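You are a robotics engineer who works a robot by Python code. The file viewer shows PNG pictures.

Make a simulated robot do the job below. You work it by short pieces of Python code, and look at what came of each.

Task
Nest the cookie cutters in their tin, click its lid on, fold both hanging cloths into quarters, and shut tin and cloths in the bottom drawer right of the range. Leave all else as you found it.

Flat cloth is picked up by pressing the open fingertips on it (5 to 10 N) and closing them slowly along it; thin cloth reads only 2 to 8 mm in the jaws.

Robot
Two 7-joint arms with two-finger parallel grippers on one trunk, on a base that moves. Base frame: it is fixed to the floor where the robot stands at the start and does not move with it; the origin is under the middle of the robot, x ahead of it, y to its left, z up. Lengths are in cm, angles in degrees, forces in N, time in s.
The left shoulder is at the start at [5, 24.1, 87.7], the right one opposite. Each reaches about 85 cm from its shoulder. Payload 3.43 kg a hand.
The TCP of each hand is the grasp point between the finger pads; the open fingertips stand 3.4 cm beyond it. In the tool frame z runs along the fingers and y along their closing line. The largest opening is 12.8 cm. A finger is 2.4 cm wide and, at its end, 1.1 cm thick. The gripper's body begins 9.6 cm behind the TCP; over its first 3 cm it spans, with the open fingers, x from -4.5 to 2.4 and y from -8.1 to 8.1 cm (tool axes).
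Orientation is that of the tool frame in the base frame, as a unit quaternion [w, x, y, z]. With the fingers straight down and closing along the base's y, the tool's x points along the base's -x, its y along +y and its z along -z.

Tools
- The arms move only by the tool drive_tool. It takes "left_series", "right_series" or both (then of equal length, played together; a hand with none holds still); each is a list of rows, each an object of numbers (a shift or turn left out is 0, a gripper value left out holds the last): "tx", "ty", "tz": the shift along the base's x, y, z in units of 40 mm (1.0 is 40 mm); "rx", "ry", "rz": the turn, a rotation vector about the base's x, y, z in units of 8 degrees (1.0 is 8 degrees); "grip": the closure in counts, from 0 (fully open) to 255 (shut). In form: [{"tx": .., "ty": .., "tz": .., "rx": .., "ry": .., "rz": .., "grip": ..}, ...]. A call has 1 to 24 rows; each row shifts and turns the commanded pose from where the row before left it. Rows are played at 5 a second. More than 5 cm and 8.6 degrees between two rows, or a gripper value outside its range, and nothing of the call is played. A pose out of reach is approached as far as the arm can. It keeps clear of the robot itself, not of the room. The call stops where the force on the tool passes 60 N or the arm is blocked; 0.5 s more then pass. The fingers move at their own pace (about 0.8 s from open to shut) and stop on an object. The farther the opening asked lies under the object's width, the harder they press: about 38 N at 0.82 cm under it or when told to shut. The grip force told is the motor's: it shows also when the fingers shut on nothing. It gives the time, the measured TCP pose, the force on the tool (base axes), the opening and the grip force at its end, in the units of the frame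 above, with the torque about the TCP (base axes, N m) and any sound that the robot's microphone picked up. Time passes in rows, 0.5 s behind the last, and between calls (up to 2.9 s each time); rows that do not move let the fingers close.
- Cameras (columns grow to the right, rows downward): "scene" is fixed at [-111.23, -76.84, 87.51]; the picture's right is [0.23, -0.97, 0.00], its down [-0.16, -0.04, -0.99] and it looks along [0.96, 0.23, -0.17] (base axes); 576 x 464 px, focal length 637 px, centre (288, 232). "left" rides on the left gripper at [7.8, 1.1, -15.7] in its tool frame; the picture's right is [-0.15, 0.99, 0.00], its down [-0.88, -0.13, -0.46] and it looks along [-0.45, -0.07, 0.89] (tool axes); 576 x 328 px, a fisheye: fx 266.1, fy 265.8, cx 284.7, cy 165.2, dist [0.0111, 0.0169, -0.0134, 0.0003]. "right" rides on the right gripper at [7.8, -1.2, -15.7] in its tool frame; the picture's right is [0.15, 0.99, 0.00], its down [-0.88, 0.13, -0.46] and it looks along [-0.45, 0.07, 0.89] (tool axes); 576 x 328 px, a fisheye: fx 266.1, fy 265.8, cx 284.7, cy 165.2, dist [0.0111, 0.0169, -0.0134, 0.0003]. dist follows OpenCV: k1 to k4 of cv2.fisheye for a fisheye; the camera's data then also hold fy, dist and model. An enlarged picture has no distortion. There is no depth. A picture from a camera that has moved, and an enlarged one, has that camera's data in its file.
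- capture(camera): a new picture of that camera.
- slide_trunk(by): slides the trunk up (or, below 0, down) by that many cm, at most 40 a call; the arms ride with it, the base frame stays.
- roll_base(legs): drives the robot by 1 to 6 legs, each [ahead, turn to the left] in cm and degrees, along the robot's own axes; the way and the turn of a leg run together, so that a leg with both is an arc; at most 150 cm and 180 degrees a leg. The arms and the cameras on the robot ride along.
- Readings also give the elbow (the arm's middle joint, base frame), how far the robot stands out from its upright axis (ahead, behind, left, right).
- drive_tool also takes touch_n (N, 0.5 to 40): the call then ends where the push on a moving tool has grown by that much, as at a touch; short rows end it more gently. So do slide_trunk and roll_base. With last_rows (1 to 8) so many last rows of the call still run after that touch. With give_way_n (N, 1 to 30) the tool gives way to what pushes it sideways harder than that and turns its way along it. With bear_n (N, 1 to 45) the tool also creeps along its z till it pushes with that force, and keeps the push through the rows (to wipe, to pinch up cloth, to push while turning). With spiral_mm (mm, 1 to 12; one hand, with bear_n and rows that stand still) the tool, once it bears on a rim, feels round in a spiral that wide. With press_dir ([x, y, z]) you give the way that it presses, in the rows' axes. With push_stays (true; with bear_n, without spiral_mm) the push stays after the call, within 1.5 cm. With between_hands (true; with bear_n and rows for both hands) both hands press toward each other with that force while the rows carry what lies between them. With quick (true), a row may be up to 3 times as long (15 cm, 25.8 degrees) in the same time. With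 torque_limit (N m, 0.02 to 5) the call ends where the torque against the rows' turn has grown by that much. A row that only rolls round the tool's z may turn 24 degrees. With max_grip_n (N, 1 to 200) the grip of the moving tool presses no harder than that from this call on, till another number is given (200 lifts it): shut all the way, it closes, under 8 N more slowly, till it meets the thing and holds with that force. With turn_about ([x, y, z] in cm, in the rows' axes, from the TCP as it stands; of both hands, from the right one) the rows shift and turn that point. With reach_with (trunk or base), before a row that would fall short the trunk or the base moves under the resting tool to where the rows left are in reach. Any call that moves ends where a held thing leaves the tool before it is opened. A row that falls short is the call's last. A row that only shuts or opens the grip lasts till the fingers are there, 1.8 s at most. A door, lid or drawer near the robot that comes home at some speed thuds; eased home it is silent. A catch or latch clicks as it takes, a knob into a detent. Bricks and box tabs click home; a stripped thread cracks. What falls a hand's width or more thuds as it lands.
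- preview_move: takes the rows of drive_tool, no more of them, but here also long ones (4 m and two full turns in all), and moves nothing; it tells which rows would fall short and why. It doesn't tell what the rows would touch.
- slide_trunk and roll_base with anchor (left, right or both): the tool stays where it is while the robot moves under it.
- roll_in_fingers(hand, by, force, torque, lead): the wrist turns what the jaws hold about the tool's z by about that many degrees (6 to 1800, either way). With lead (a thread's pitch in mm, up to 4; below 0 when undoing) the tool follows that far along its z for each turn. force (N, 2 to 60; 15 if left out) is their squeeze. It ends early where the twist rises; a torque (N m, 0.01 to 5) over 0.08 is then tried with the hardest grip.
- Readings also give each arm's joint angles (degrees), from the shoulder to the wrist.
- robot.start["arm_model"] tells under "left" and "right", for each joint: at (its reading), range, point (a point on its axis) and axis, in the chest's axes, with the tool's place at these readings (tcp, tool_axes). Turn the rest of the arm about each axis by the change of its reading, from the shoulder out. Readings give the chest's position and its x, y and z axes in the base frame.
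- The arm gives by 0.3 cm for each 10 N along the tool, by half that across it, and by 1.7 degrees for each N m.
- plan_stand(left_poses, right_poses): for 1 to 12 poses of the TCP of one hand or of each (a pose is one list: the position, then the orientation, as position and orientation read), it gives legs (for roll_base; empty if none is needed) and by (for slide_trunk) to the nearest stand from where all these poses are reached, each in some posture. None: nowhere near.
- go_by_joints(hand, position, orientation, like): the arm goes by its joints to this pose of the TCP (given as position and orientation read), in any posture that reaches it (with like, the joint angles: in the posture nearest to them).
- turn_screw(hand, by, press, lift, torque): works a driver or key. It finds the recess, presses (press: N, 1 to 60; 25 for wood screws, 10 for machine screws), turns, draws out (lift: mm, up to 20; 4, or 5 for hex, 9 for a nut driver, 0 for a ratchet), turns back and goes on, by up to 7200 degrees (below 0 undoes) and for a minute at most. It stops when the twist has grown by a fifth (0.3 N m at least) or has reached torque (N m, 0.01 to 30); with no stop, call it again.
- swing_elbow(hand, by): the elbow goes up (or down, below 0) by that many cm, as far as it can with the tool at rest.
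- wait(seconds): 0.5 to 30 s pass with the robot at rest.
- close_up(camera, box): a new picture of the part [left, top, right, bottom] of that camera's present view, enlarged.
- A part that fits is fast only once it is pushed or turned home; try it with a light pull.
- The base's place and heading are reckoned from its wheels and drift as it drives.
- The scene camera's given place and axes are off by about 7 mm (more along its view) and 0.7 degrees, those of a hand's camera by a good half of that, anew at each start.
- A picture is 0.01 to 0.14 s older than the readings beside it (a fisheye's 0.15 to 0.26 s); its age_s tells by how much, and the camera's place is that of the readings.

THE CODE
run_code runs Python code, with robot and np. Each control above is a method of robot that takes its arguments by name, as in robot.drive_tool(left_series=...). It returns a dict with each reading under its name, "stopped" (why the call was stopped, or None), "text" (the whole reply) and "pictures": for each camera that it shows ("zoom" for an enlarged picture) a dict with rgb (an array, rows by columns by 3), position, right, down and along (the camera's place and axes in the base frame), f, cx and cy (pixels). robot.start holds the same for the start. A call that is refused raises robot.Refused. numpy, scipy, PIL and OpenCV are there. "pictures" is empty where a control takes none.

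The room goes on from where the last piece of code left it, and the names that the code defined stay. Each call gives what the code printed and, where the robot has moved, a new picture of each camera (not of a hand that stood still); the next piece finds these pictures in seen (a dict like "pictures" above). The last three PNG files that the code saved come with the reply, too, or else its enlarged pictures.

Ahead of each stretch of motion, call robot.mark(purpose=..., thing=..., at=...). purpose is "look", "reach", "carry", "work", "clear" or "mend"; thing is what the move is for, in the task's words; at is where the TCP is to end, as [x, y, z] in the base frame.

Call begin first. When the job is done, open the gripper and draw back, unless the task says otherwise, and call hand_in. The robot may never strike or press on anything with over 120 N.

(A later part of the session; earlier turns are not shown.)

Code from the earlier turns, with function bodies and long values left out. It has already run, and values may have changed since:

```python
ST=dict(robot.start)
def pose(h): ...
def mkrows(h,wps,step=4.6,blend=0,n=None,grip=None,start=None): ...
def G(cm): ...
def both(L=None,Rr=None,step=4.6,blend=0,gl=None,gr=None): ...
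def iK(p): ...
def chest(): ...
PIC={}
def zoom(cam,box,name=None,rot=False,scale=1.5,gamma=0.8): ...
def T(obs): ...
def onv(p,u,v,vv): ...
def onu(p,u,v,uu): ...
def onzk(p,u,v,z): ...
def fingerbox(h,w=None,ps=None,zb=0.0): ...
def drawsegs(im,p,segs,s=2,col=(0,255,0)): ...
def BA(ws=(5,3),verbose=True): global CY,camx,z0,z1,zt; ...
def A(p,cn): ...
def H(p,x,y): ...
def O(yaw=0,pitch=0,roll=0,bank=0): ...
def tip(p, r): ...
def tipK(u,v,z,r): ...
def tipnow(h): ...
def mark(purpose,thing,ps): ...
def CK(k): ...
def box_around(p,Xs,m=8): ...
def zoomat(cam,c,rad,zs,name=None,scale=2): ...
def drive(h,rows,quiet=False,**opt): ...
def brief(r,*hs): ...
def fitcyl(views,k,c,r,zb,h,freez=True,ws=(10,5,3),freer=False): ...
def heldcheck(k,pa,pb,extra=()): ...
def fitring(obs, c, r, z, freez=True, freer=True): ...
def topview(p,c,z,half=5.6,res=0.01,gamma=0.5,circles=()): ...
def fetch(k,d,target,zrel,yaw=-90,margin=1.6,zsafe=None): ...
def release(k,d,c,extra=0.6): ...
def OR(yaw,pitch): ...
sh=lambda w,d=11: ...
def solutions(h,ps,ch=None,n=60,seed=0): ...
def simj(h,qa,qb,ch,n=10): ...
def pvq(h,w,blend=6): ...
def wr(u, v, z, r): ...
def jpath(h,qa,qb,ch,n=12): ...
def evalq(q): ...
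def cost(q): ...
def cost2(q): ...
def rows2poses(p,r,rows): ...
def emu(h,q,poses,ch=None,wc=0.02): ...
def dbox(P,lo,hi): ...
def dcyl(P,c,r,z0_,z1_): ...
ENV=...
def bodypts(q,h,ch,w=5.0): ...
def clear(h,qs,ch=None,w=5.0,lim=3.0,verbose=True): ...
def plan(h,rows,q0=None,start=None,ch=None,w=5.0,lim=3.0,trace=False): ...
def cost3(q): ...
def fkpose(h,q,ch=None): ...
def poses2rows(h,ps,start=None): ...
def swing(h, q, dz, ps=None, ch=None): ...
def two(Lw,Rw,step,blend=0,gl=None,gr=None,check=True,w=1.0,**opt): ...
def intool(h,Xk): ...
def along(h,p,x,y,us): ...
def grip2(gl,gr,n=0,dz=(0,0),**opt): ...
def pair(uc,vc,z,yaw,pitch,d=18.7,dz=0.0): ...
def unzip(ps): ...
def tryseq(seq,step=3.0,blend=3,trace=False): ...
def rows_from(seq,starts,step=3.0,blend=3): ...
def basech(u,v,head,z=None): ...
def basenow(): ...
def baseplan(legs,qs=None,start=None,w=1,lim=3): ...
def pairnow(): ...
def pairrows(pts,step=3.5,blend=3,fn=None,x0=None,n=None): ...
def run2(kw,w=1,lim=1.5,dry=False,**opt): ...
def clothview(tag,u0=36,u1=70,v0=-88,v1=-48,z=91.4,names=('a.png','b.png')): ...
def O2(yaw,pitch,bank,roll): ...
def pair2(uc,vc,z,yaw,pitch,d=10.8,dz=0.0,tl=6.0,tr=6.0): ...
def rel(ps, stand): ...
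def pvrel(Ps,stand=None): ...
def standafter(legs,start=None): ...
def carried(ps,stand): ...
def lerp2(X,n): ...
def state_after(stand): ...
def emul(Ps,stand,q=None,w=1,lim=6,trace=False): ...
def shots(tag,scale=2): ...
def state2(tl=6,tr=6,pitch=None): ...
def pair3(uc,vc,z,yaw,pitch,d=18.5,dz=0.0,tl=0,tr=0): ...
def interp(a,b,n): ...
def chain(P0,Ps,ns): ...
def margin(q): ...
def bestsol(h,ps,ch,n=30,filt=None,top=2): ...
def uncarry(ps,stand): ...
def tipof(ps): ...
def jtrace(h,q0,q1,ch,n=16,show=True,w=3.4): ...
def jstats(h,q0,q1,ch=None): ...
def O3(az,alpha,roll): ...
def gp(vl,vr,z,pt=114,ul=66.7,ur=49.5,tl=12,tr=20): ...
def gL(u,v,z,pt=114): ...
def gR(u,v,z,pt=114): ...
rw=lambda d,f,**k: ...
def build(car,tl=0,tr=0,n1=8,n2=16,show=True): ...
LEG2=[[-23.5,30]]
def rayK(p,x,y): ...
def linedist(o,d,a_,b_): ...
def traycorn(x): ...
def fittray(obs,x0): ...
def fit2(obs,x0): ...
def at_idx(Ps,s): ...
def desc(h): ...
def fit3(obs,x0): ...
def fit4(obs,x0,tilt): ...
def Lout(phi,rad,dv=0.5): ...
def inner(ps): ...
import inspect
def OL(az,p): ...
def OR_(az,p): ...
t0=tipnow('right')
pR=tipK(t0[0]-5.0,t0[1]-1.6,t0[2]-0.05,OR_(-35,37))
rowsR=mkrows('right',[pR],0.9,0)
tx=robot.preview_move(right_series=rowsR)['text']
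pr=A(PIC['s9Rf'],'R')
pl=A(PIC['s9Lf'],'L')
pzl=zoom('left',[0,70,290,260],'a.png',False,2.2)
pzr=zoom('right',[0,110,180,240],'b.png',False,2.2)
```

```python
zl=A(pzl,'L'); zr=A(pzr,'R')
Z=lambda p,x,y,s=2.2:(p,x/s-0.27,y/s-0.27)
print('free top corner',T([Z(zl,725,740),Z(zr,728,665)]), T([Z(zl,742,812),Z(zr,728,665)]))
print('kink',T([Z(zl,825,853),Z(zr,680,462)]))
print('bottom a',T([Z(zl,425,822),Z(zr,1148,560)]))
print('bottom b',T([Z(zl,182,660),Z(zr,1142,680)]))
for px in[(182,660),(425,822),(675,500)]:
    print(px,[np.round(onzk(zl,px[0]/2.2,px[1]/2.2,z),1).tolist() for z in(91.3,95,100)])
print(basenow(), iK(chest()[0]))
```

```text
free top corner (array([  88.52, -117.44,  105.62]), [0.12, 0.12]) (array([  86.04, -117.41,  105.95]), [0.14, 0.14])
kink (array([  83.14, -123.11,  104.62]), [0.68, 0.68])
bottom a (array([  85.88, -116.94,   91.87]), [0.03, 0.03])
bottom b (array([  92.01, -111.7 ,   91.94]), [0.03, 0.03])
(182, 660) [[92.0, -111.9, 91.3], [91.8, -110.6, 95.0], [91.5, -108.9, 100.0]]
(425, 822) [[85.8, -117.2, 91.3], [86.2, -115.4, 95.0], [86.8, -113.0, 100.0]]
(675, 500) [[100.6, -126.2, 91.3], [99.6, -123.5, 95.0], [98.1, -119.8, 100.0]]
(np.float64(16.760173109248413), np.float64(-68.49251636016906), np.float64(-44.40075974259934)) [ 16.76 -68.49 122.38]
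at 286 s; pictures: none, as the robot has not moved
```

```python
print(list(ENV.keys()))
src=inspect.getsource(ENV['counter']); 
import linecache
fn=ENV['counter'].__code__.co_filename; ln=ENV['counter'].__code__.co_firstlineno
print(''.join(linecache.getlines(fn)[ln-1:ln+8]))
print([ (j['range']) for j in robot.start['arm_model']['left']['joints']] if 'joints' in robot.start['arm_model']['left'] else robot.start['arm_model']['left'].keys())
Lw=[tipK(91.5,-116,130.5,OL(-59,94)),tipK(80,-107,131.5,OL(-55,94)),tipK(66,-104,136,OL(-48,86))]
rowsL=mkrows('left',Lw,2.6,3); qL,_=plan('left',rowsL,w=1,lim=4,trace=True); print(robot.preview_move(left_series=rowsL)['text'][:300])
rr=pose('right')[1]
for roll in (0,-30,-45):
    Rw=[tipK(57,-112,97,rr),tipK(56,-108,108,O(-28,62,-90+(roll+90)*0.5)),tipK(52,-105,116,O(-22,82,roll))]
    rowsR=mkrows('right',Rw,2.6,3); qR,_=plan('right',rowsR,w=4,lim=4,trace=(roll==0)); print(robot.preview_move(right_series=rowsR)['text'][:300])
```

```text
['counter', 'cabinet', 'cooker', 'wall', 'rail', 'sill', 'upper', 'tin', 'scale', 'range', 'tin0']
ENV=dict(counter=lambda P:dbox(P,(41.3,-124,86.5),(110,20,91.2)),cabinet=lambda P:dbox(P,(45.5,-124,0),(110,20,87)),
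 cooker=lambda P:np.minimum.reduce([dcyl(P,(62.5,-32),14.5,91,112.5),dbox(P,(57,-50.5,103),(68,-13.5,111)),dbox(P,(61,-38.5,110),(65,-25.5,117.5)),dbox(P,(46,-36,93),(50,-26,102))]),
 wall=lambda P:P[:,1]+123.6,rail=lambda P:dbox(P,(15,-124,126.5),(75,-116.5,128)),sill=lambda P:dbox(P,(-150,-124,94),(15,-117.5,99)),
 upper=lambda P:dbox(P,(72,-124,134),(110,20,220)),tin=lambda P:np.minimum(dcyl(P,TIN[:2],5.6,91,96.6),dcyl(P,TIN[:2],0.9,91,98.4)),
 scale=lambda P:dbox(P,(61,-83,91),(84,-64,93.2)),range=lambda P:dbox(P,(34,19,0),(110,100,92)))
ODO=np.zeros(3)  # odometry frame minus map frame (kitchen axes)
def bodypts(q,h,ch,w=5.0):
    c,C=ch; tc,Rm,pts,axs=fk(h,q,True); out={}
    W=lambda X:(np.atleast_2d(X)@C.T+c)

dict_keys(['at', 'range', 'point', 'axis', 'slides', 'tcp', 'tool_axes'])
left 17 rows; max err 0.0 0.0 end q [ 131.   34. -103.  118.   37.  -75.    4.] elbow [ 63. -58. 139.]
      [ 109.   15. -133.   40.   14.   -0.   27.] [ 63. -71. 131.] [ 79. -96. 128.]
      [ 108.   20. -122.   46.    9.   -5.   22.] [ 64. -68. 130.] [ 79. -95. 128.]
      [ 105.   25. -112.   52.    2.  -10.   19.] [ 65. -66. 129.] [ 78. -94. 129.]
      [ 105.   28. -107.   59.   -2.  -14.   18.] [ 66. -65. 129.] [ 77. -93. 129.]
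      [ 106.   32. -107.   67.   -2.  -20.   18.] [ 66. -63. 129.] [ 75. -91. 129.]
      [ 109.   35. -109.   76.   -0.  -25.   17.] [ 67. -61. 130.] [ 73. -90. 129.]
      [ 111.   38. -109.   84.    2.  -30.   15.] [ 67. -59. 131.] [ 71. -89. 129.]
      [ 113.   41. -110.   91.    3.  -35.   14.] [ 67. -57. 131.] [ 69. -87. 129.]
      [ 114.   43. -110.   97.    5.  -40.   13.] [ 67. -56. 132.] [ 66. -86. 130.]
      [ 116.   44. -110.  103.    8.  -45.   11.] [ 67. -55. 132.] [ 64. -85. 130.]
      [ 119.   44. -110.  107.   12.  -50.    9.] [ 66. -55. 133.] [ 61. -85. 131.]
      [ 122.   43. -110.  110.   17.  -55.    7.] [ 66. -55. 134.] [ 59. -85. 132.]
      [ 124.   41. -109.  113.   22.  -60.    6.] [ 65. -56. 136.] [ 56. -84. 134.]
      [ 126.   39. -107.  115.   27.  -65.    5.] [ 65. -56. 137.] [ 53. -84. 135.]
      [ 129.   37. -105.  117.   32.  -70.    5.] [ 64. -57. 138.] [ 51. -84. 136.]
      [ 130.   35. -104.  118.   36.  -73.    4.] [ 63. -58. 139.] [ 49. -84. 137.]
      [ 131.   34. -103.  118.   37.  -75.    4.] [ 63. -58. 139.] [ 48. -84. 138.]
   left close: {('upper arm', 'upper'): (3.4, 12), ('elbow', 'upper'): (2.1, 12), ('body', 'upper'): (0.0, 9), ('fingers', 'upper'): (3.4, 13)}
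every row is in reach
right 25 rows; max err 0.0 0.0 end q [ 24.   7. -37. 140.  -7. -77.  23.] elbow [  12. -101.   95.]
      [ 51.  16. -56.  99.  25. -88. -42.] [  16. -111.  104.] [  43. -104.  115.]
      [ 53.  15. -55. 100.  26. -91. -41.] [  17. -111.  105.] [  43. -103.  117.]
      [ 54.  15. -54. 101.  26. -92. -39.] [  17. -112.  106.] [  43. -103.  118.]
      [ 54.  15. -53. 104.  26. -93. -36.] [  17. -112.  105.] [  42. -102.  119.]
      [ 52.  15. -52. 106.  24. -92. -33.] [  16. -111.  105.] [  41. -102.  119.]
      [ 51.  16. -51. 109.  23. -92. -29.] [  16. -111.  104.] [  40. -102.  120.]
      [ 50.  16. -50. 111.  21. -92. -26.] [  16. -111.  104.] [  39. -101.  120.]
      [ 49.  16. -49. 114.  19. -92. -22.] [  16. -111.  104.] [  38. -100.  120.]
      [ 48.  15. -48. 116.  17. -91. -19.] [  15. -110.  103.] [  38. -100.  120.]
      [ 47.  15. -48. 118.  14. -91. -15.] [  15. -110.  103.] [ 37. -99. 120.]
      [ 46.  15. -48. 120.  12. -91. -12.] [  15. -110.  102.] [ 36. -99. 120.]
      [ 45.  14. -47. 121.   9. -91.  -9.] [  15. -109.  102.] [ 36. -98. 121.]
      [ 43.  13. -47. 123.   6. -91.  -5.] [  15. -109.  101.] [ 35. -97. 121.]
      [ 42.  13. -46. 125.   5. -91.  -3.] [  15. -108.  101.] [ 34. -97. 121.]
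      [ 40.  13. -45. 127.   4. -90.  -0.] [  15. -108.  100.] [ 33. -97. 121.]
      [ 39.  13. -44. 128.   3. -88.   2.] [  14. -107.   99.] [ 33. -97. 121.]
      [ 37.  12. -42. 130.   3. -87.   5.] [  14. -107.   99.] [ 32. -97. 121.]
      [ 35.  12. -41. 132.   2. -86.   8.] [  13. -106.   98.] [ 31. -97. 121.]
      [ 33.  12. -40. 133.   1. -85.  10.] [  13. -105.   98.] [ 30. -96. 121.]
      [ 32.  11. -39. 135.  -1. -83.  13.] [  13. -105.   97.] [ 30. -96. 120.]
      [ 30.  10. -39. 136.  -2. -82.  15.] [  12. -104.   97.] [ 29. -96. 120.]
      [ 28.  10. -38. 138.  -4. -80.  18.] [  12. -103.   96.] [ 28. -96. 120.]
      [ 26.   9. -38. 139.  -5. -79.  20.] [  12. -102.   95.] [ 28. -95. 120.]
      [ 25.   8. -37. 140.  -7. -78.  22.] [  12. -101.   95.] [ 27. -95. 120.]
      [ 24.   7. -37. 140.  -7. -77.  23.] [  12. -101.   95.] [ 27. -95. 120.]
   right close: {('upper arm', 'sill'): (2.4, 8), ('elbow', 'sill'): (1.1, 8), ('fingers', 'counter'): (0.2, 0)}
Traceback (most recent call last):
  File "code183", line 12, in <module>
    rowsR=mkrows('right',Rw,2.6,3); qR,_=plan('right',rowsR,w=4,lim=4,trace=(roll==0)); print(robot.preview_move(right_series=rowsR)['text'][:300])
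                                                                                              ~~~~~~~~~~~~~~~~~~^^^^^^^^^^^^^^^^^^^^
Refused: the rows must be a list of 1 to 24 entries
at 286 s; pictures: scene
```

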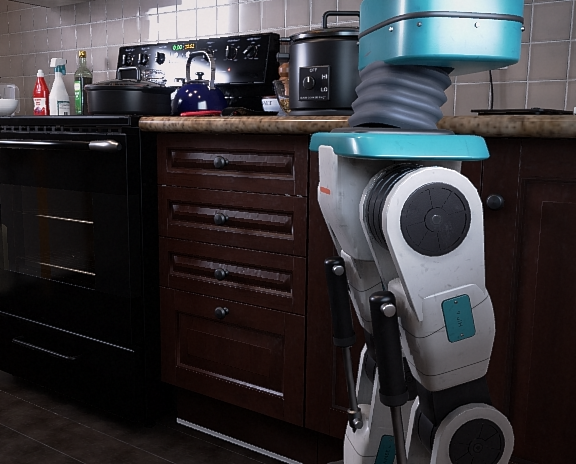

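```python
pzc=zoom('left',[420,0,576,300],'a.png',False,2.0,0.5)
pl=A(PIC['s9Lf'],'L')
for px in[(950,300),(1060,40),(1075,35),(1130,250),(1145,330),(1135,500)]:
    print(px,np.round(onv(pl,px[0]/2,px[1]/2,-123.6),1))
PIC['cab']=pzc
```

```text
(950, 300) [  91.6 -123.6  141.6]
(1060, 40) [ 106.8 -123.6  153.9]
(1075, 35) [ 107.4 -123.6  155.6]
(1130, 250) [  93.8 -123.6  155.4]
(1145, 330) [  89.2 -123.6  156. ]
(1135, 500) [  79.5 -123.6  155.5]
at 286 s; pictures: a.png
```

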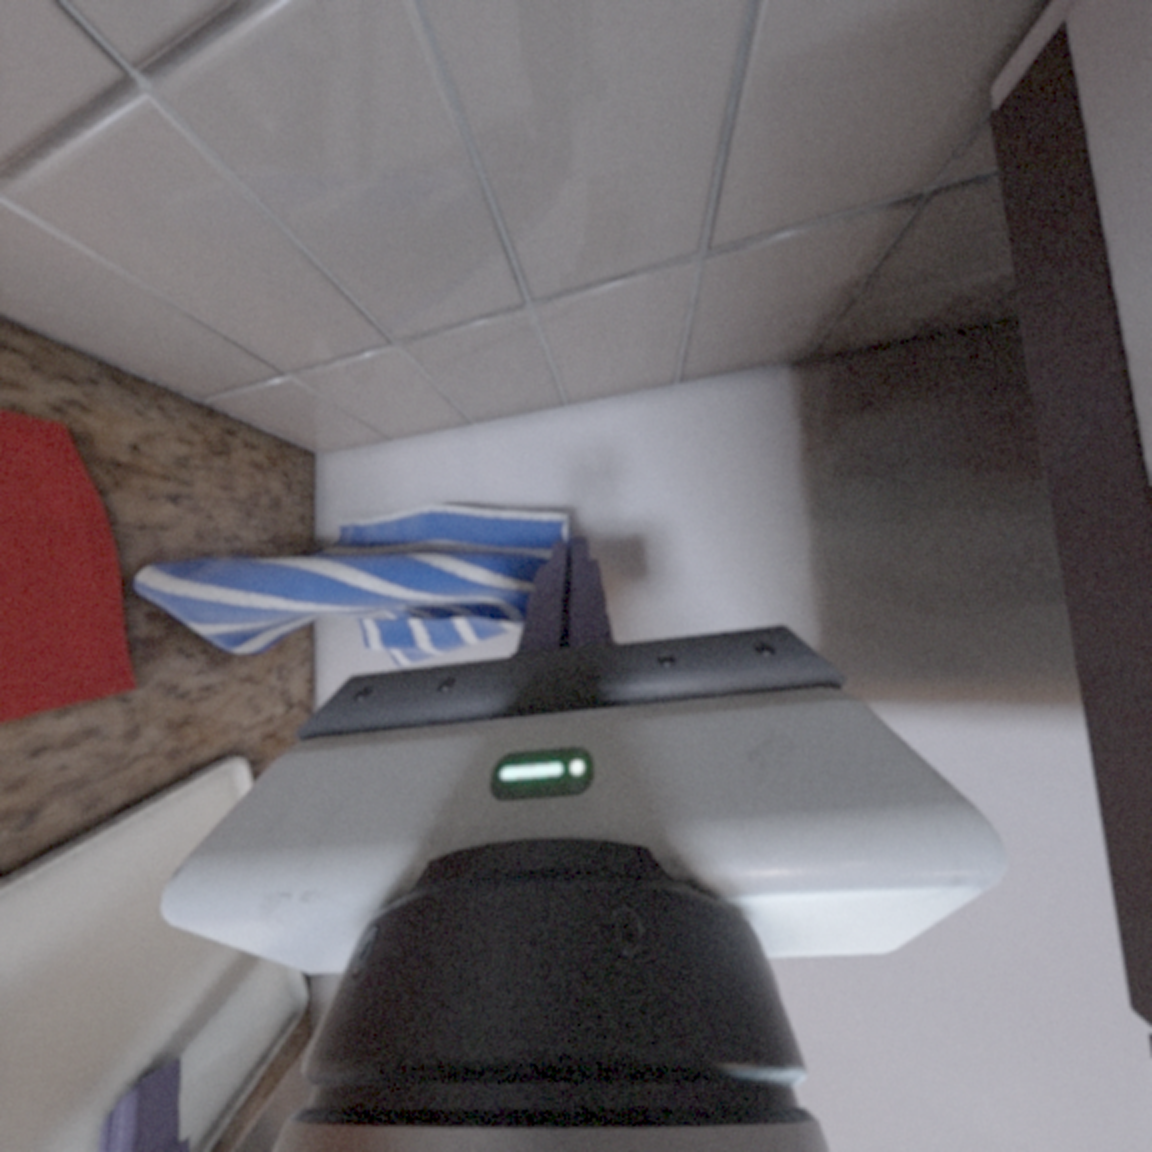

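```python
zc=A(pzc,'L')
c0=onzk(zc,318/2,455/2,91.2); print('wall corner',c0)
for px in[(995,105),(992,90),(1065,25),(1075,0)]:
    X=onu(zc,px[0]/2,px[1]/2,c0[0]); print(px,np.round(X,1))
zt=onu(zc,995/2,105/2,c0[0])[2]
for px in[(1135,1000),(1150,1020),(1150,480),(1060,550)]:
    print(px,np.round(onzk(zc,px[0]/2,px[1]/2,zt),1),np.round(onzk(zc,px[0]/2,px[1]/2,141),1))
print(iK(zc['position']))
```

```text
wall corner [ 108.31 -124.02   91.2 ]
(995, 105) [ 108.3 -112.4  143.5]
(992, 90) [ 108.3 -111.9  143. ]
(1065, 25) [ 108.3 -110.9  143.9]
(1075, 0) [ 108.3 -110.5  143.6]
(1135, 1000) [  75.4 -112.4  143.5] [  77.8 -110.2  141. ]
(1150, 1020) [  75.2 -112.2  143.5] [  77.6 -110.   141. ]
(1150, 480) [  92.3 -110.6  143.5] [  91.9 -108.7  141. ]
(1060, 550) [  90.4 -112.5  143.5] [  90.3 -110.3  141. ]
[ 89.9  -99.17 128.31]
at 286 s; pictures: none, as the robot has not moved
```

```python
ENV['upper']=lambda P:dbox(P,(74.5,-113,142.8),(110,20,220))
ENV.pop('tin0',None)
Lw=[tipK(92,-117.5,130,OL(-59,91)),tipK(87,-113.5,133.5,OL(-57,97))]
Rw=[tipK(57,-112.3,96.5,pose('right')[1]),tipK(57,-109,107,O(-28,62,-70))]
kw=both(Lw,Rw,3.6,2.5)
kw['right_series'][3]['grip']=G(4.0)
mark('mend','blue cloth',Lw[-1])
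r=run2(kw,w=4,lim=4)
shots('t0')
```

```text
left 8 rows; max err 0.0 0.0 end q [ 109.   34. -107.   74.   -3.  -27.   18.] elbow [ 66. -62. 131.]
   left close: {('body', 'upper'): (2.8, 7), ('fingers', 'wall'): (3.6, 0)}
right 8 rows; max err 0.0 0.0 end q [ 48.  18. -53. 121.   8. -87. -23.] elbow [  15. -111.  103.]
   right close: {('upper arm', 'sill'): (2.0, 7), ('elbow', 'sill'): (0.7, 7), ('fingers', 'counter'): (0.6, 0)}
  -> every row is in reach
t 288.9 stopped: None {}
  left tip [  86.98 -113.47  133.6 ] F [1.1, -1.3, -0.9] T [-0.01, -0.26, -0.13] open 0.25 gf 38.3 elb [ 66. -61. 131.] j [109, 34, -107, 74, -3, -26, 19]
  right tip [  56.62 -109.25  106.48] F [0.4, -1.3, -0.1] T [0.03, -0.05, -0.01] open 4.0 gf 0.0 elb [  15. -111.  103.] j [48, 17, -52, 120, 9, -88, -24]
   {'stops so far': 1}
at 290 s; pictures: scene, right, left, a.png, b.png
```

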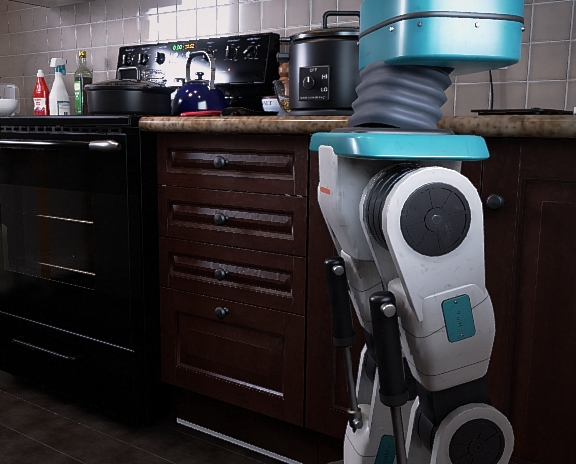

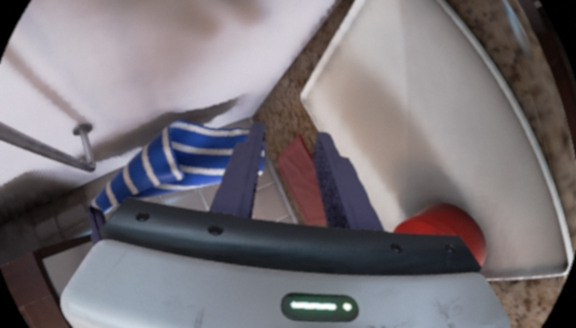

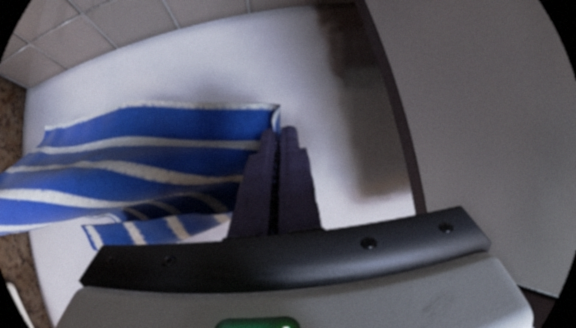

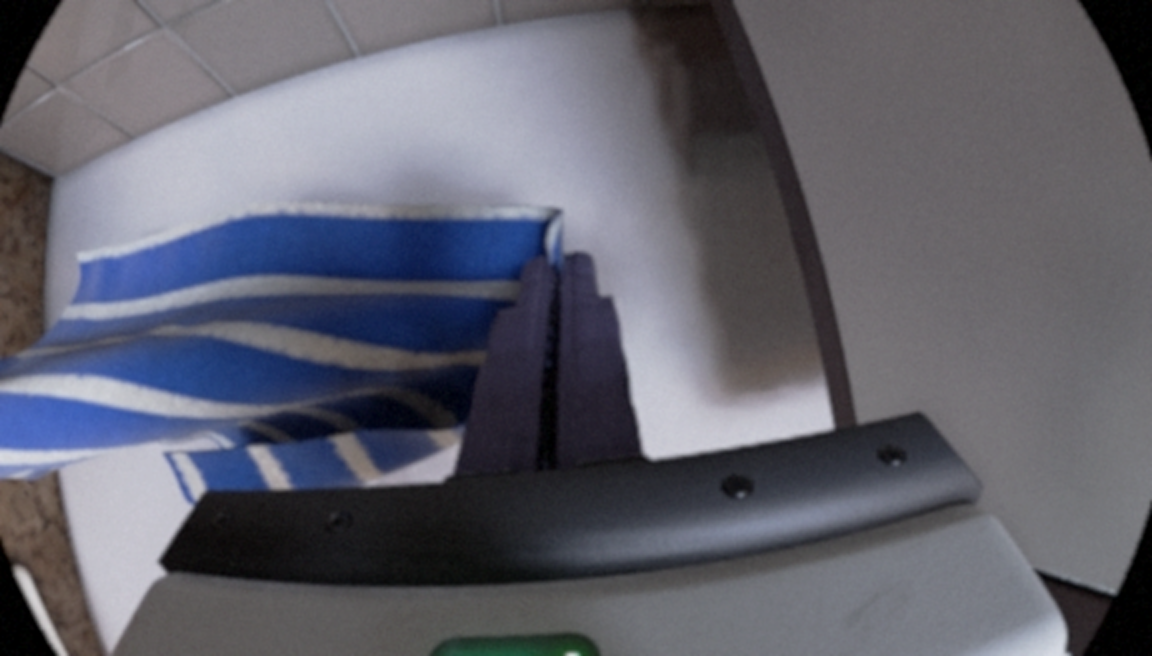

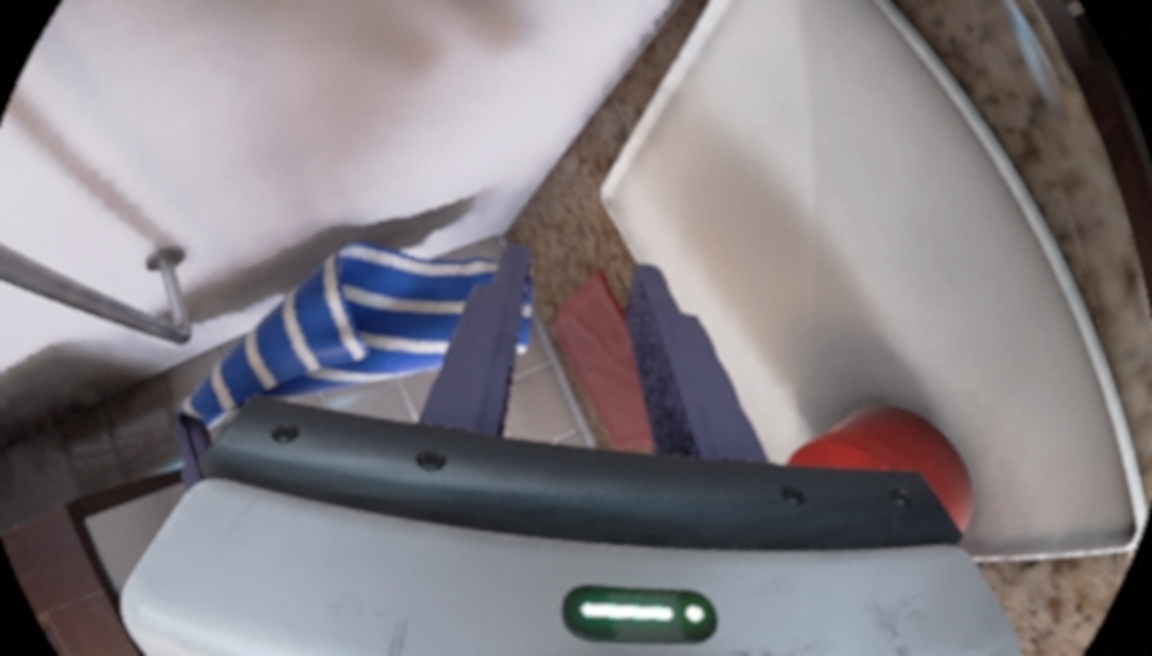

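```python
pzl=zoom('left',[0,150,200,290],'a.png',False,2.0)
pzr=zoom('right',[90,90,290,230],'b.png',False,2.0)
pr=A(PIC['t0Rf'],'R'); pl=A(PIC['t0Lf'],'L')
for px in[(603,192),(1140,540),(1148,520),(975,557),(880,0),(720,0),(1050,240)]: print(px,np.round(onzk(pr,px[0]/2,px[1]/2,92.8),1))
print('corner',T([H(pr,368,355),H(pl,166,453)]))
for px in[(530,350),(533,280),(530,250)]:
    print(px,[np.round(onu(pr,px[0]/2,px[1]/2,u),1).tolist() for u in(80,84,88)])
```

```text
(603, 192) [  75.5 -117.2   92.8]
(1140, 540) [ 42.3 -89.5  92.8]
(1148, 520) [ 41.9 -90.6  92.8]
(975, 557) [ 52.3 -87.3  92.8]
(880, 0) [  46.9 -115.1   92.8]
(720, 0) [  54.8 -120.7   92.8]
(1050, 240) [  44.5 -103.4   92.8]
corner (array([  83.08, -112.59,  115.15]), [0.06, 0.06])
(530, 350) [[80.0, -107.5, 102.7], [84.0, -107.5, 101.6], [88.0, -107.5, 100.4]]
(533, 280) [[80.0, -112.9, 100.0], [84.0, -113.4, 98.6], [88.0, -113.9, 97.2]]
(530, 250) [[80.0, -115.4, 99.2], [84.0, -116.2, 97.7], [88.0, -116.9, 96.2]]
at 293 s; pictures: a.png, b.png
```

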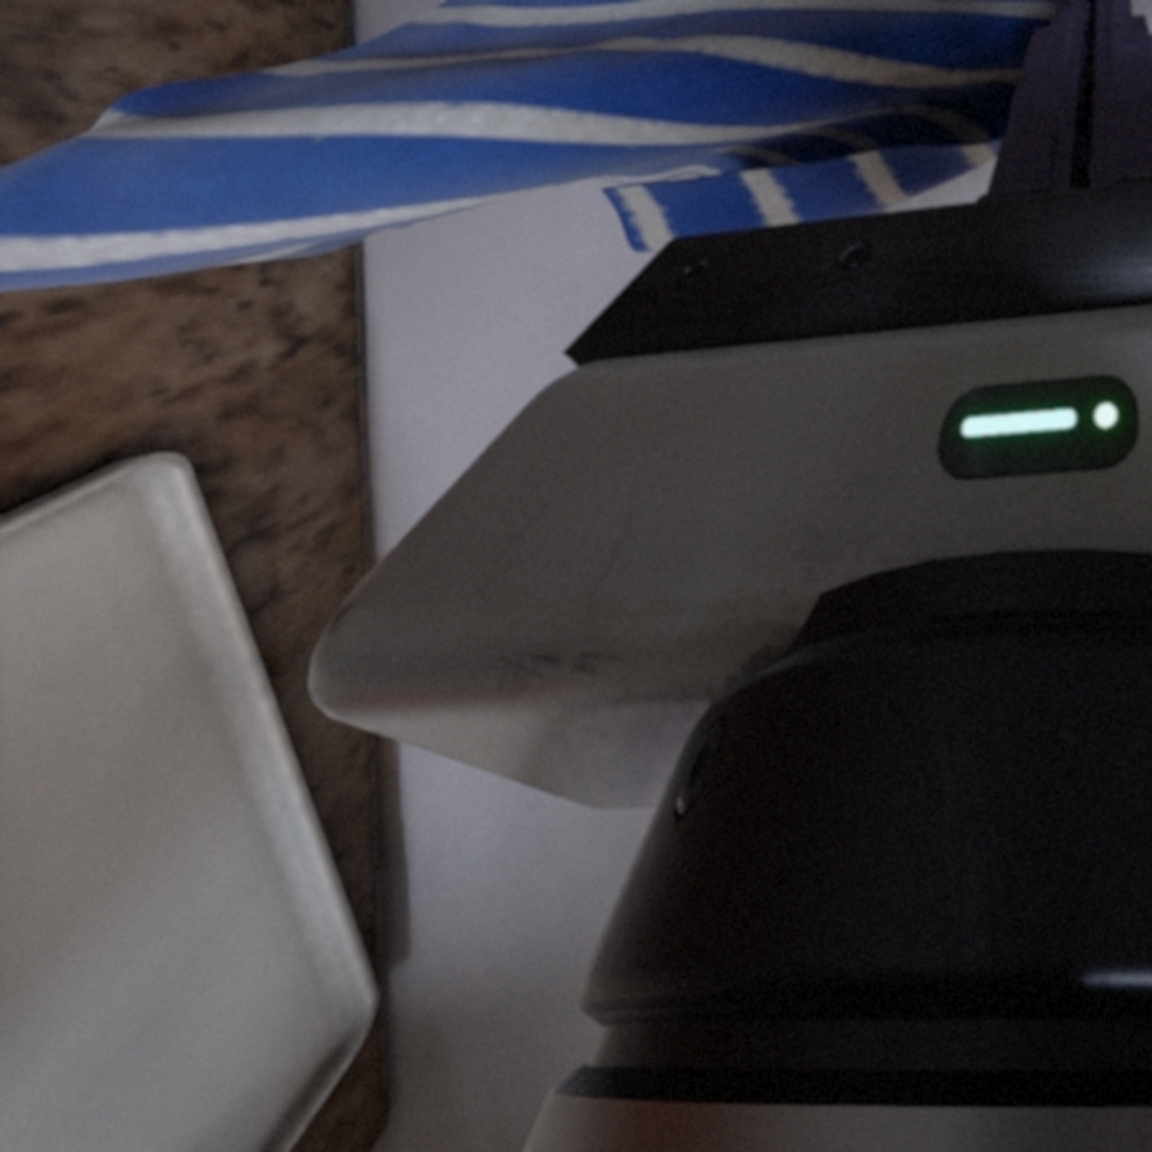

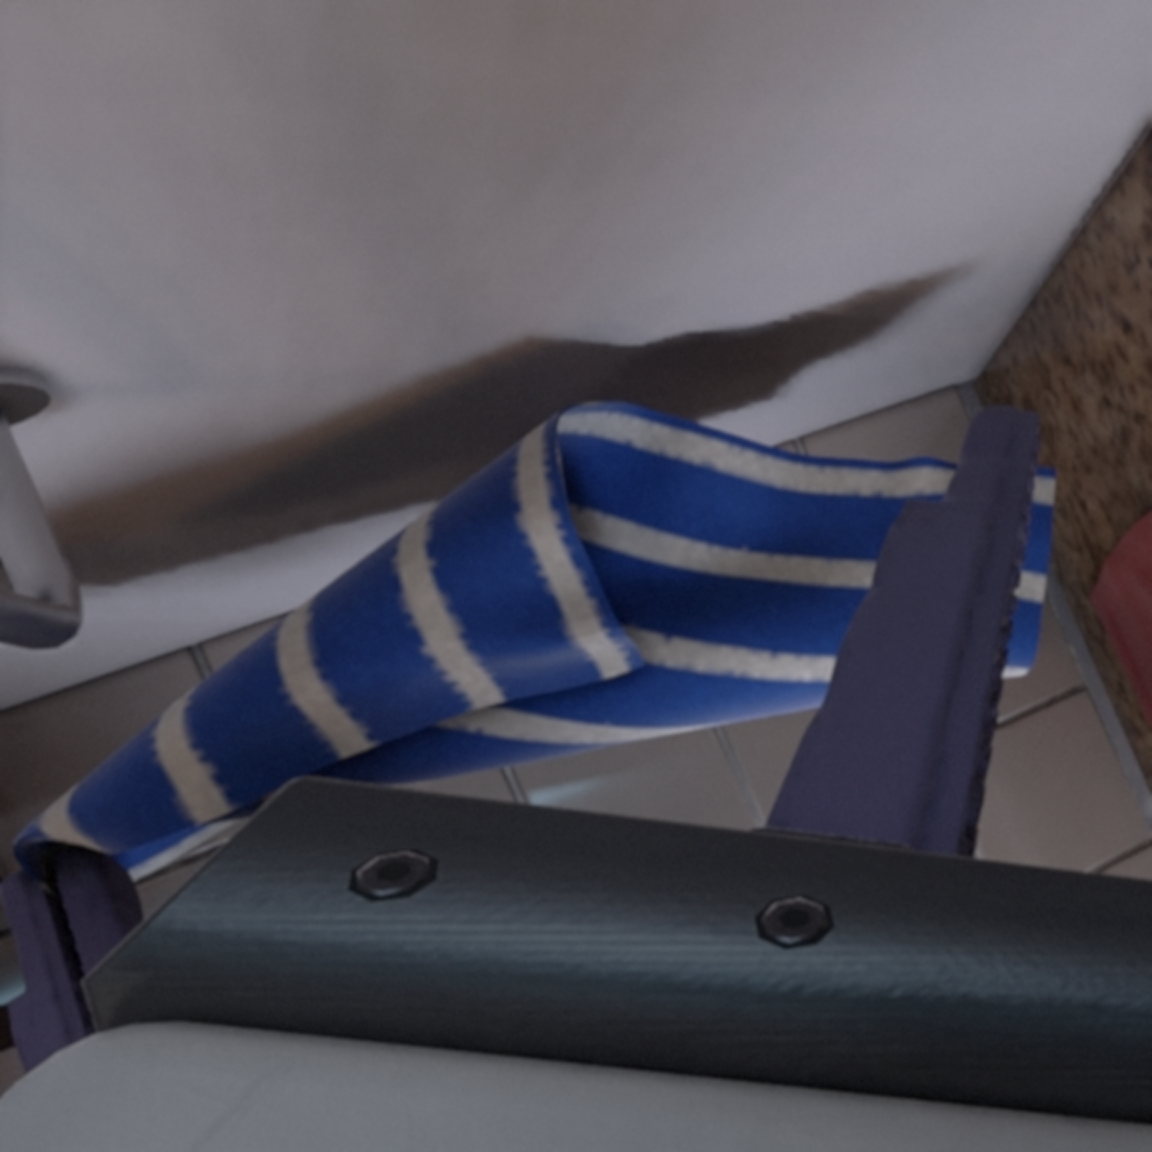

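```python
print(robot.start['arm_model']['left']['range'])
for roll in (90,135): print(roll, iK(O(-46,80,roll).apply([1,0,0])).round(2))
for tipz,pt,roll,tp in((134.5,85,135,(70,-100)),(134.5,80,140,(71,-101))):
    Lw=[tipK(78,-106.5,133.5,O(-54,97,90)),tipK(*tp,tipz,O(-50,pt,roll))]
    rowsL=mkrows('left',Lw,2.6,3); qL,_=plan('left',rowsL,w=1,lim=5,trace=True); print(robot.preview_move(left_series=rowsL)['text'][:300])
    baseplan(LEG2,{'left':qL,'right':ST['right_joint angles']},lim=5)
```

```text
[[-66.0, 170.0], [-23.0, 147.0], [-147.0, 147.0], [2.0, 144.0], [-164.0, 164.0], [-115.0, 115.0], [-172.0, 172.0]]
90 [ 0.72  0.69 -0.  ]
135 [0.59 0.4  0.7 ]
left 17 rows; max err 0.0 0.0 end q [ 141.   44. -117.  123.   37.  -62.  -38.] elbow [ 63. -51. 140.]
      [ 110.   35. -108.   78.   -2.  -29.   18.] [ 66. -61. 131.] [ 71. -90. 130.]
      [ 112.   38. -108.   85.   -0.  -33.   17.] [ 67. -59. 131.] [ 70. -89. 130.]
      [ 113.   40. -109.   92.    1.  -38.   15.] [ 67. -58. 132.] [ 67. -88. 130.]
      [ 115.   42. -109.   98.    3.  -43.   14.] [ 67. -57. 132.] [ 65. -87. 130.]
      [ 116.   44. -109.  104.    4.  -47.   12.] [ 67. -56. 132.] [ 63. -85. 130.]
      [ 118.   45. -110.  107.    7.  -50.    9.] [ 66. -55. 133.] [ 62. -84. 131.]
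      [ 121.   45. -111.  110.    9.  -51.    4.] [ 66. -54. 134.] [ 61. -84. 131.]
      [ 123.   45. -113.  112.   12.  -52.   -1.] [ 66. -54. 134.] [ 60. -83. 132.]
      [ 126.   46. -114.  113.   15.  -52.   -5.] [ 65. -53. 135.] [ 59. -83. 133.]
      [ 128.   46. -115.  115.   18.  -53.  -10.] [ 65. -53. 136.] [ 58. -82. 133.]
      [ 131.   46. -116.  117.   21.  -55.  -15.] [ 65. -52. 137.] [ 57. -82. 134.]
      [ 133.   45. -116.  118.   25.  -56.  -20.] [ 64. -52. 137.] [ 57. -81. 135.]
      [ 135.   45. -117.  120.   28.  -57.  -24.] [ 64. -52. 138.] [ 56. -81. 135.]
      [ 137.   45. -117.  121.   31.  -58.  -29.] [ 63. -52. 139.] [ 55. -80. 136.]
      [ 139.   45. -118.  122.   33.  -60.  -33.] [ 63. -51. 139.] [ 54. -80. 136.]
      [ 141.   44. -117.  123.   36.  -61.  -37.] [ 63. -51. 140.] [ 53. -80. 137.]
      [ 141.   44. -117.  123.   37.  -62.  -38.] [ 63. -51. 140.] [ 53. -79. 137.]
   left close: {('body', 'upper'): (2.8, 1)}
every row is in reach
base -> -3.5 -57.1 -14.4 close: {('right', 'upper arm', 'sill'): (3.1, -42), ('right', 'elbow', 'sill'): (1.8, -42)}
left 18 rows; max err 0.0 0.0 end q [ 144.   42. -119.  118.   46.  -57.  -48.] elbow [ 61. -52. 141.]
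      [ 110.   35. -108.   78.   -2.  -29.   18.] [ 66. -61. 131.] [ 71. -90. 130.]
      [ 112.   38. -108.   85.   -0.  -34.   17.] [ 67. -59. 131.] [ 69. -89. 130.]
      [ 113.   40. -109.   92.    1.  -39.   15.] [ 67. -58. 132.] [ 67. -88. 130.]
      [ 115.   42. -109.   99.    3.  -44.   14.] [ 67. -56. 132.] [ 65. -86. 130.]
      [ 116.   44. -109.  104.    5.  -47.   12.] [ 67. -55. 132.] [ 63. -85. 130.]
      [ 119.   45. -110.  107.    7.  -49.    8.] [ 66. -55. 133.] [ 62. -84. 131.]
      [ 121.   45. -112.  109.   11.  -49.    3.] [ 66. -54. 134.] [ 61. -84. 132.]
      [ 124.   45. -113.  110.   14.  -50.   -2.] [ 66. -54. 135.] [ 61. -83. 132.]
      [ 127.   45. -115.  111.   18.  -50.   -7.] [ 65. -53. 136.] [ 60. -83. 133.]
      [ 129.   45. -116.  112.   21.  -50.  -12.] [ 65. -53. 136.] [ 59. -82. 134.]
      [ 132.   45. -117.  113.   25.  -51.  -17.] [ 64. -53. 137.] [ 59. -82. 135.]
      [ 134.   44. -118.  114.   29.  -51.  -22.] [ 64. -52. 138.] [ 58. -82. 136.]
      [ 137.   44. -119.  115.   32.  -52.  -28.] [ 63. -52. 139.] [ 57. -81. 136.]
      [ 139.   43. -119.  116.   36.  -53.  -33.] [ 63. -52. 140.] [ 56. -81. 137.]
      [ 141.   43. -120.  117.   39.  -54.  -38.] [ 62. -52. 140.] [ 56. -81. 138.]
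      [ 143.   42. -120.  117.   43.  -55.  -43.] [ 62. -52. 141.] [ 55. -81. 138.]
      [ 144.   42. -120.  117.   45.  -56.  -46.] [ 62. -52. 141.] [ 54. -81. 139.]
      [ 144.   42. -119.  118.   46.  -57.  -48.] [ 61. -52. 141.] [ 54. -81. 139.]
   left close: {('body', 'upper'): (2.8, 1)}
every row is in reach
base -> -3.5 -57.1 -14.4 close: {('right', 'upper arm', 'sill'): (3.1, -42), ('right', 'elbow', 'sill'): (1.8, -42)}
at 294 s; pictures: scene
```

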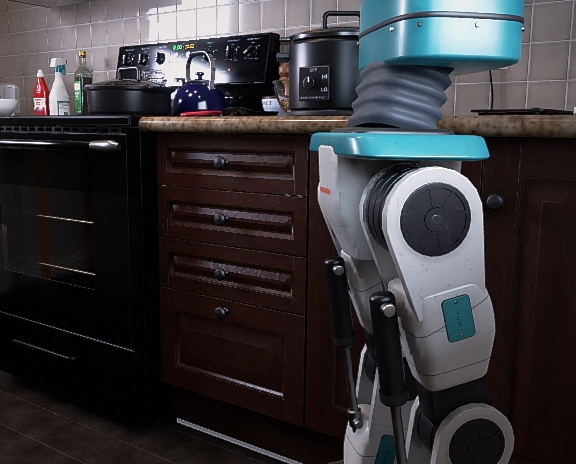

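```python
Lw=[tipK(78,-106.5,133.5,O(-54,97,90)),tipK(70.5,-100,134.5,O(-49,81,135))]
rowsL=mkrows('left',Lw,2.8,3); qL,_=plan('left',rowsL,w=1,lim=5)
mark('mend','blue cloth',Lw[-1])
r=drive('left',rowsL)
shots('t1')
```

```text
left 16 rows; max err 0.0 0.0 end q [ 143.   43. -118.  120.   45.  -60.  -42.] elbow [ 62. -51. 141.]
   left close: {('body', 'upper'): (2.8, 1)}
t 297.1 stopped: None {}
  left tip [  70.49 -100.1   134.47] F [1.1, -1.8, -0.9] T [-0.02, -0.08, -0.06] open 0.25 gf 38.0 elb [ 61. -51. 142.] j [145, 42, -120, 120, 45, -59, -41]
   {'stops so far': 1}
at 298 s; pictures: scene, left, a.png, b.png
```

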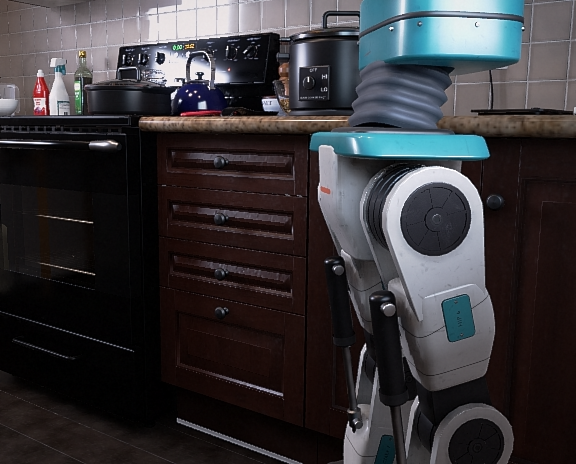

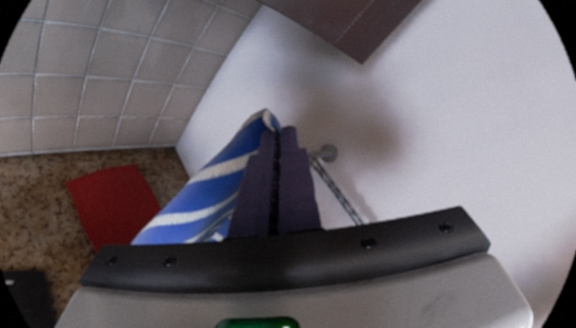

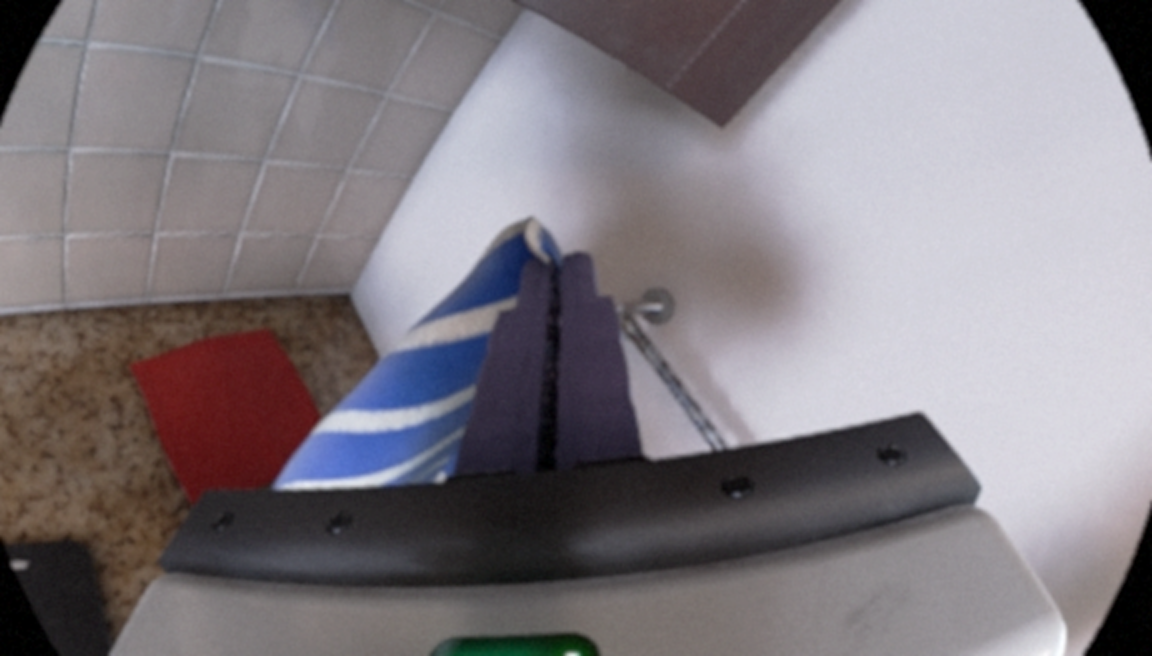

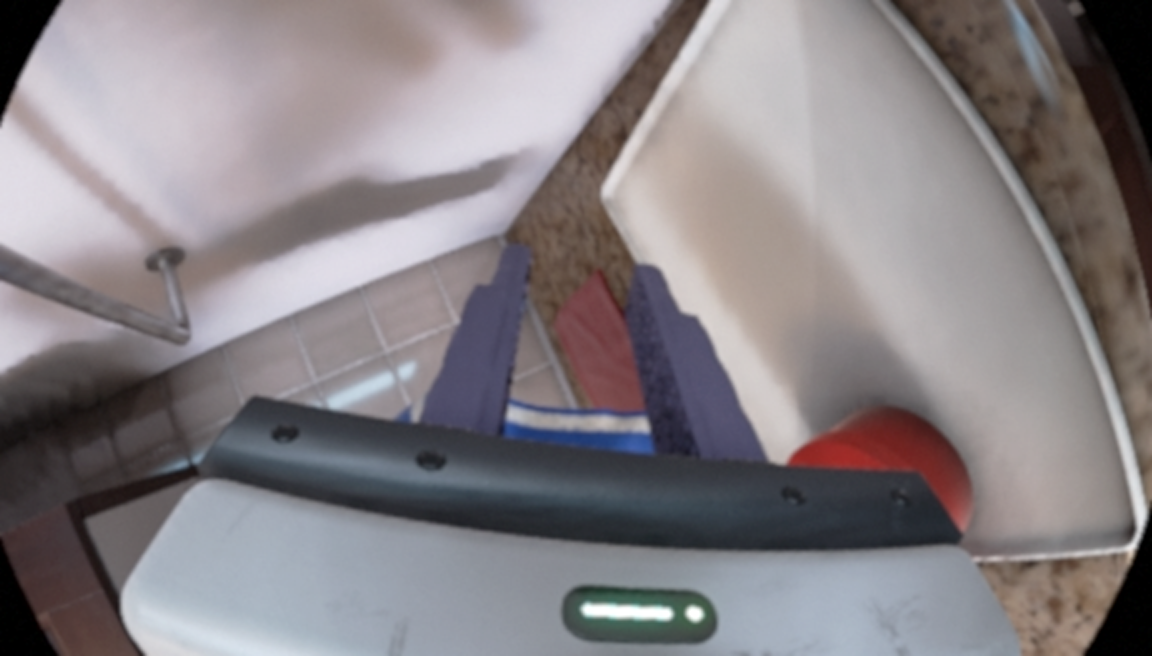

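```python
Rw=[tipK(55,-103,115,O(-24,84,-52))]
rowsR=mkrows('right',Rw,3.6,0); qR,_=plan('right',rowsR,w=4,lim=4); tx=robot.preview_move(right_series=rowsR)['text'];print(tx[:300])
if 'every row' in tx:
    mark('mend','blue cloth (free corner)',Rw[-1])
    r=drive('right',rowsR)
    shots('t2')
```

```text
right 7 rows; max err 0.0 0.0 end q [ 37.  15. -55. 134. -16. -78.  -7.] elbow [  13. -107.   99.]
   right close: {('upper arm', 'sill'): (2.0, 0), ('elbow', 'sill'): (0.7, 0)}
every row is in reach
t 302.6 stopped: None {}
  right tip [  54.97 -102.92  115.03] F [0.5, -1.9, 0.5] T [0.04, 0.02, 0.16] open 4.0 gf 0.0 elb [  13. -107.   99.] j [37, 14, -55, 134, -16, -79, -7]
   {'stops so far': 1}
at 303 s; pictures: scene, right, a.png, b.png
```

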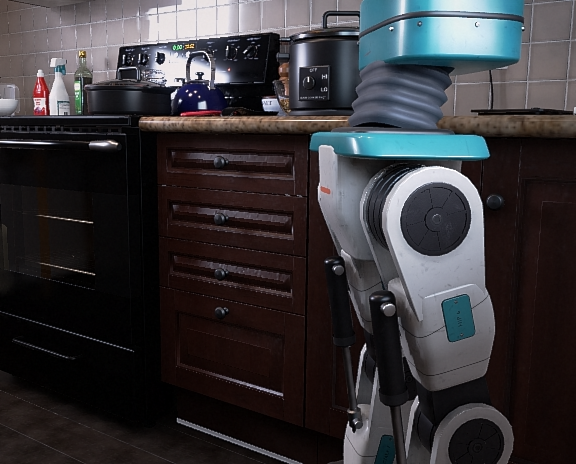

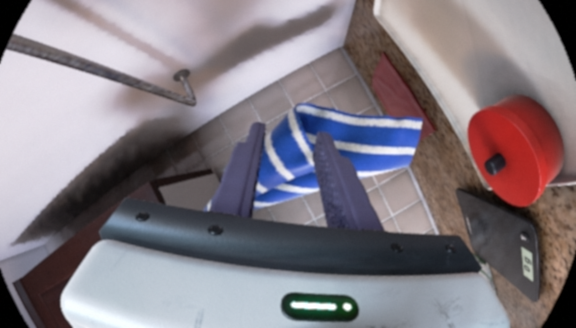

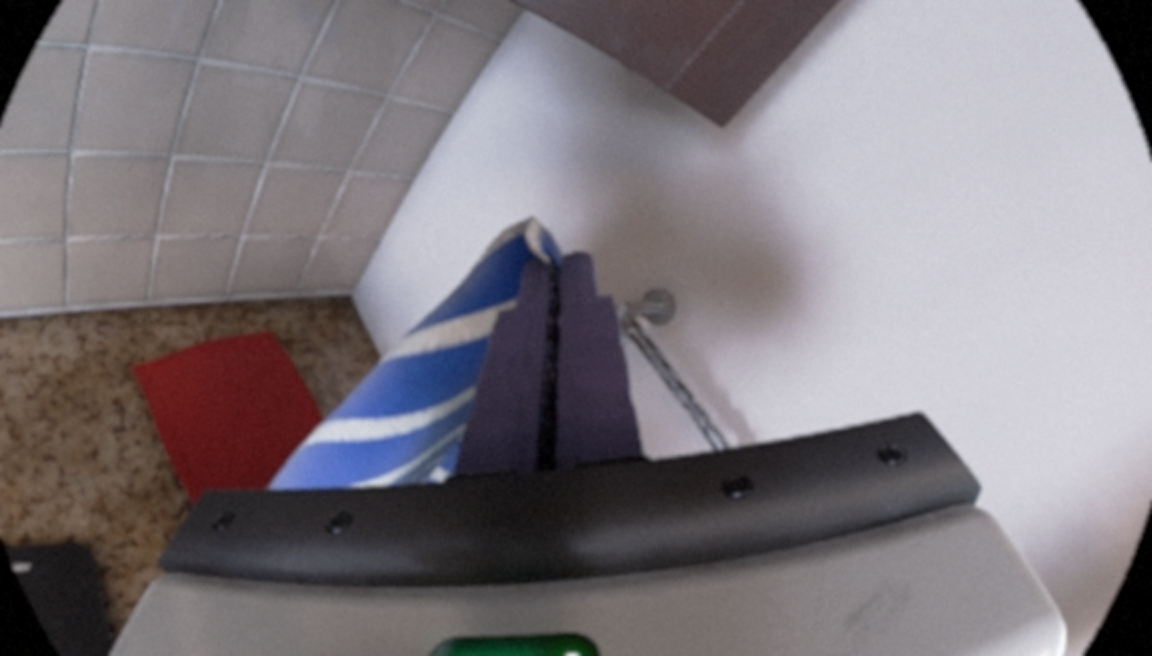

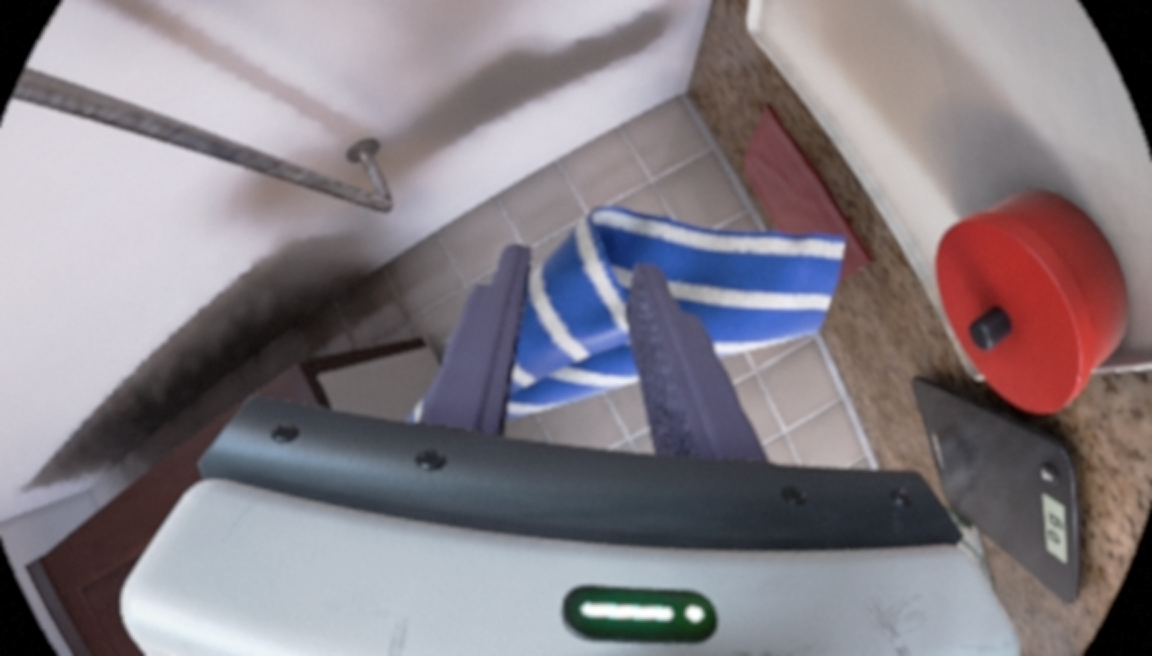

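```python
pzr=zoom('right',[235,80,435,230],'b.png',False,2.2); PIC['t2R']=pzr
pzl=zoom('left',[130,95,300,265],'a.png',False,1.6); PIC['t2L']=pzl
pr=A(PIC['t2Rf'],'R')
print(iK(pr['position']))
for px in[(635,330),(590,212),(585,360),(533,380),(843,240)]:
    print(px,[np.round(onu(pr,px[0]/2,px[1]/2,u),1).tolist() for u in(62,65,68,71)])
```

```text
[  33.85 -101.23  113.55]
(635, 330) [[62.0, -99.8, 114.1], [65.0, -99.7, 114.1], [68.0, -99.6, 114.2], [71.0, -99.4, 114.3]]
(590, 212) [[62.0, -106.5, 113.1], [65.0, -107.1, 113.1], [68.0, -107.6, 113.1], [71.0, -108.2, 113.0]]
(585, 360) [[62.0, -99.7, 117.2], [65.0, -99.5, 117.6], [68.0, -99.4, 118.0], [71.0, -99.2, 118.4]]
(533, 380) [[62.0, -100.1, 120.2], [65.0, -99.9, 120.9], [68.0, -99.8, 121.6], [71.0, -99.7, 122.3]]
(843, 240) [[62.0, -98.7, 101.5], [65.0, -98.4, 100.2], [68.0, -98.1, 99.0], [71.0, -97.8, 97.7]]
at 303 s; pictures: b.png, a.png
```

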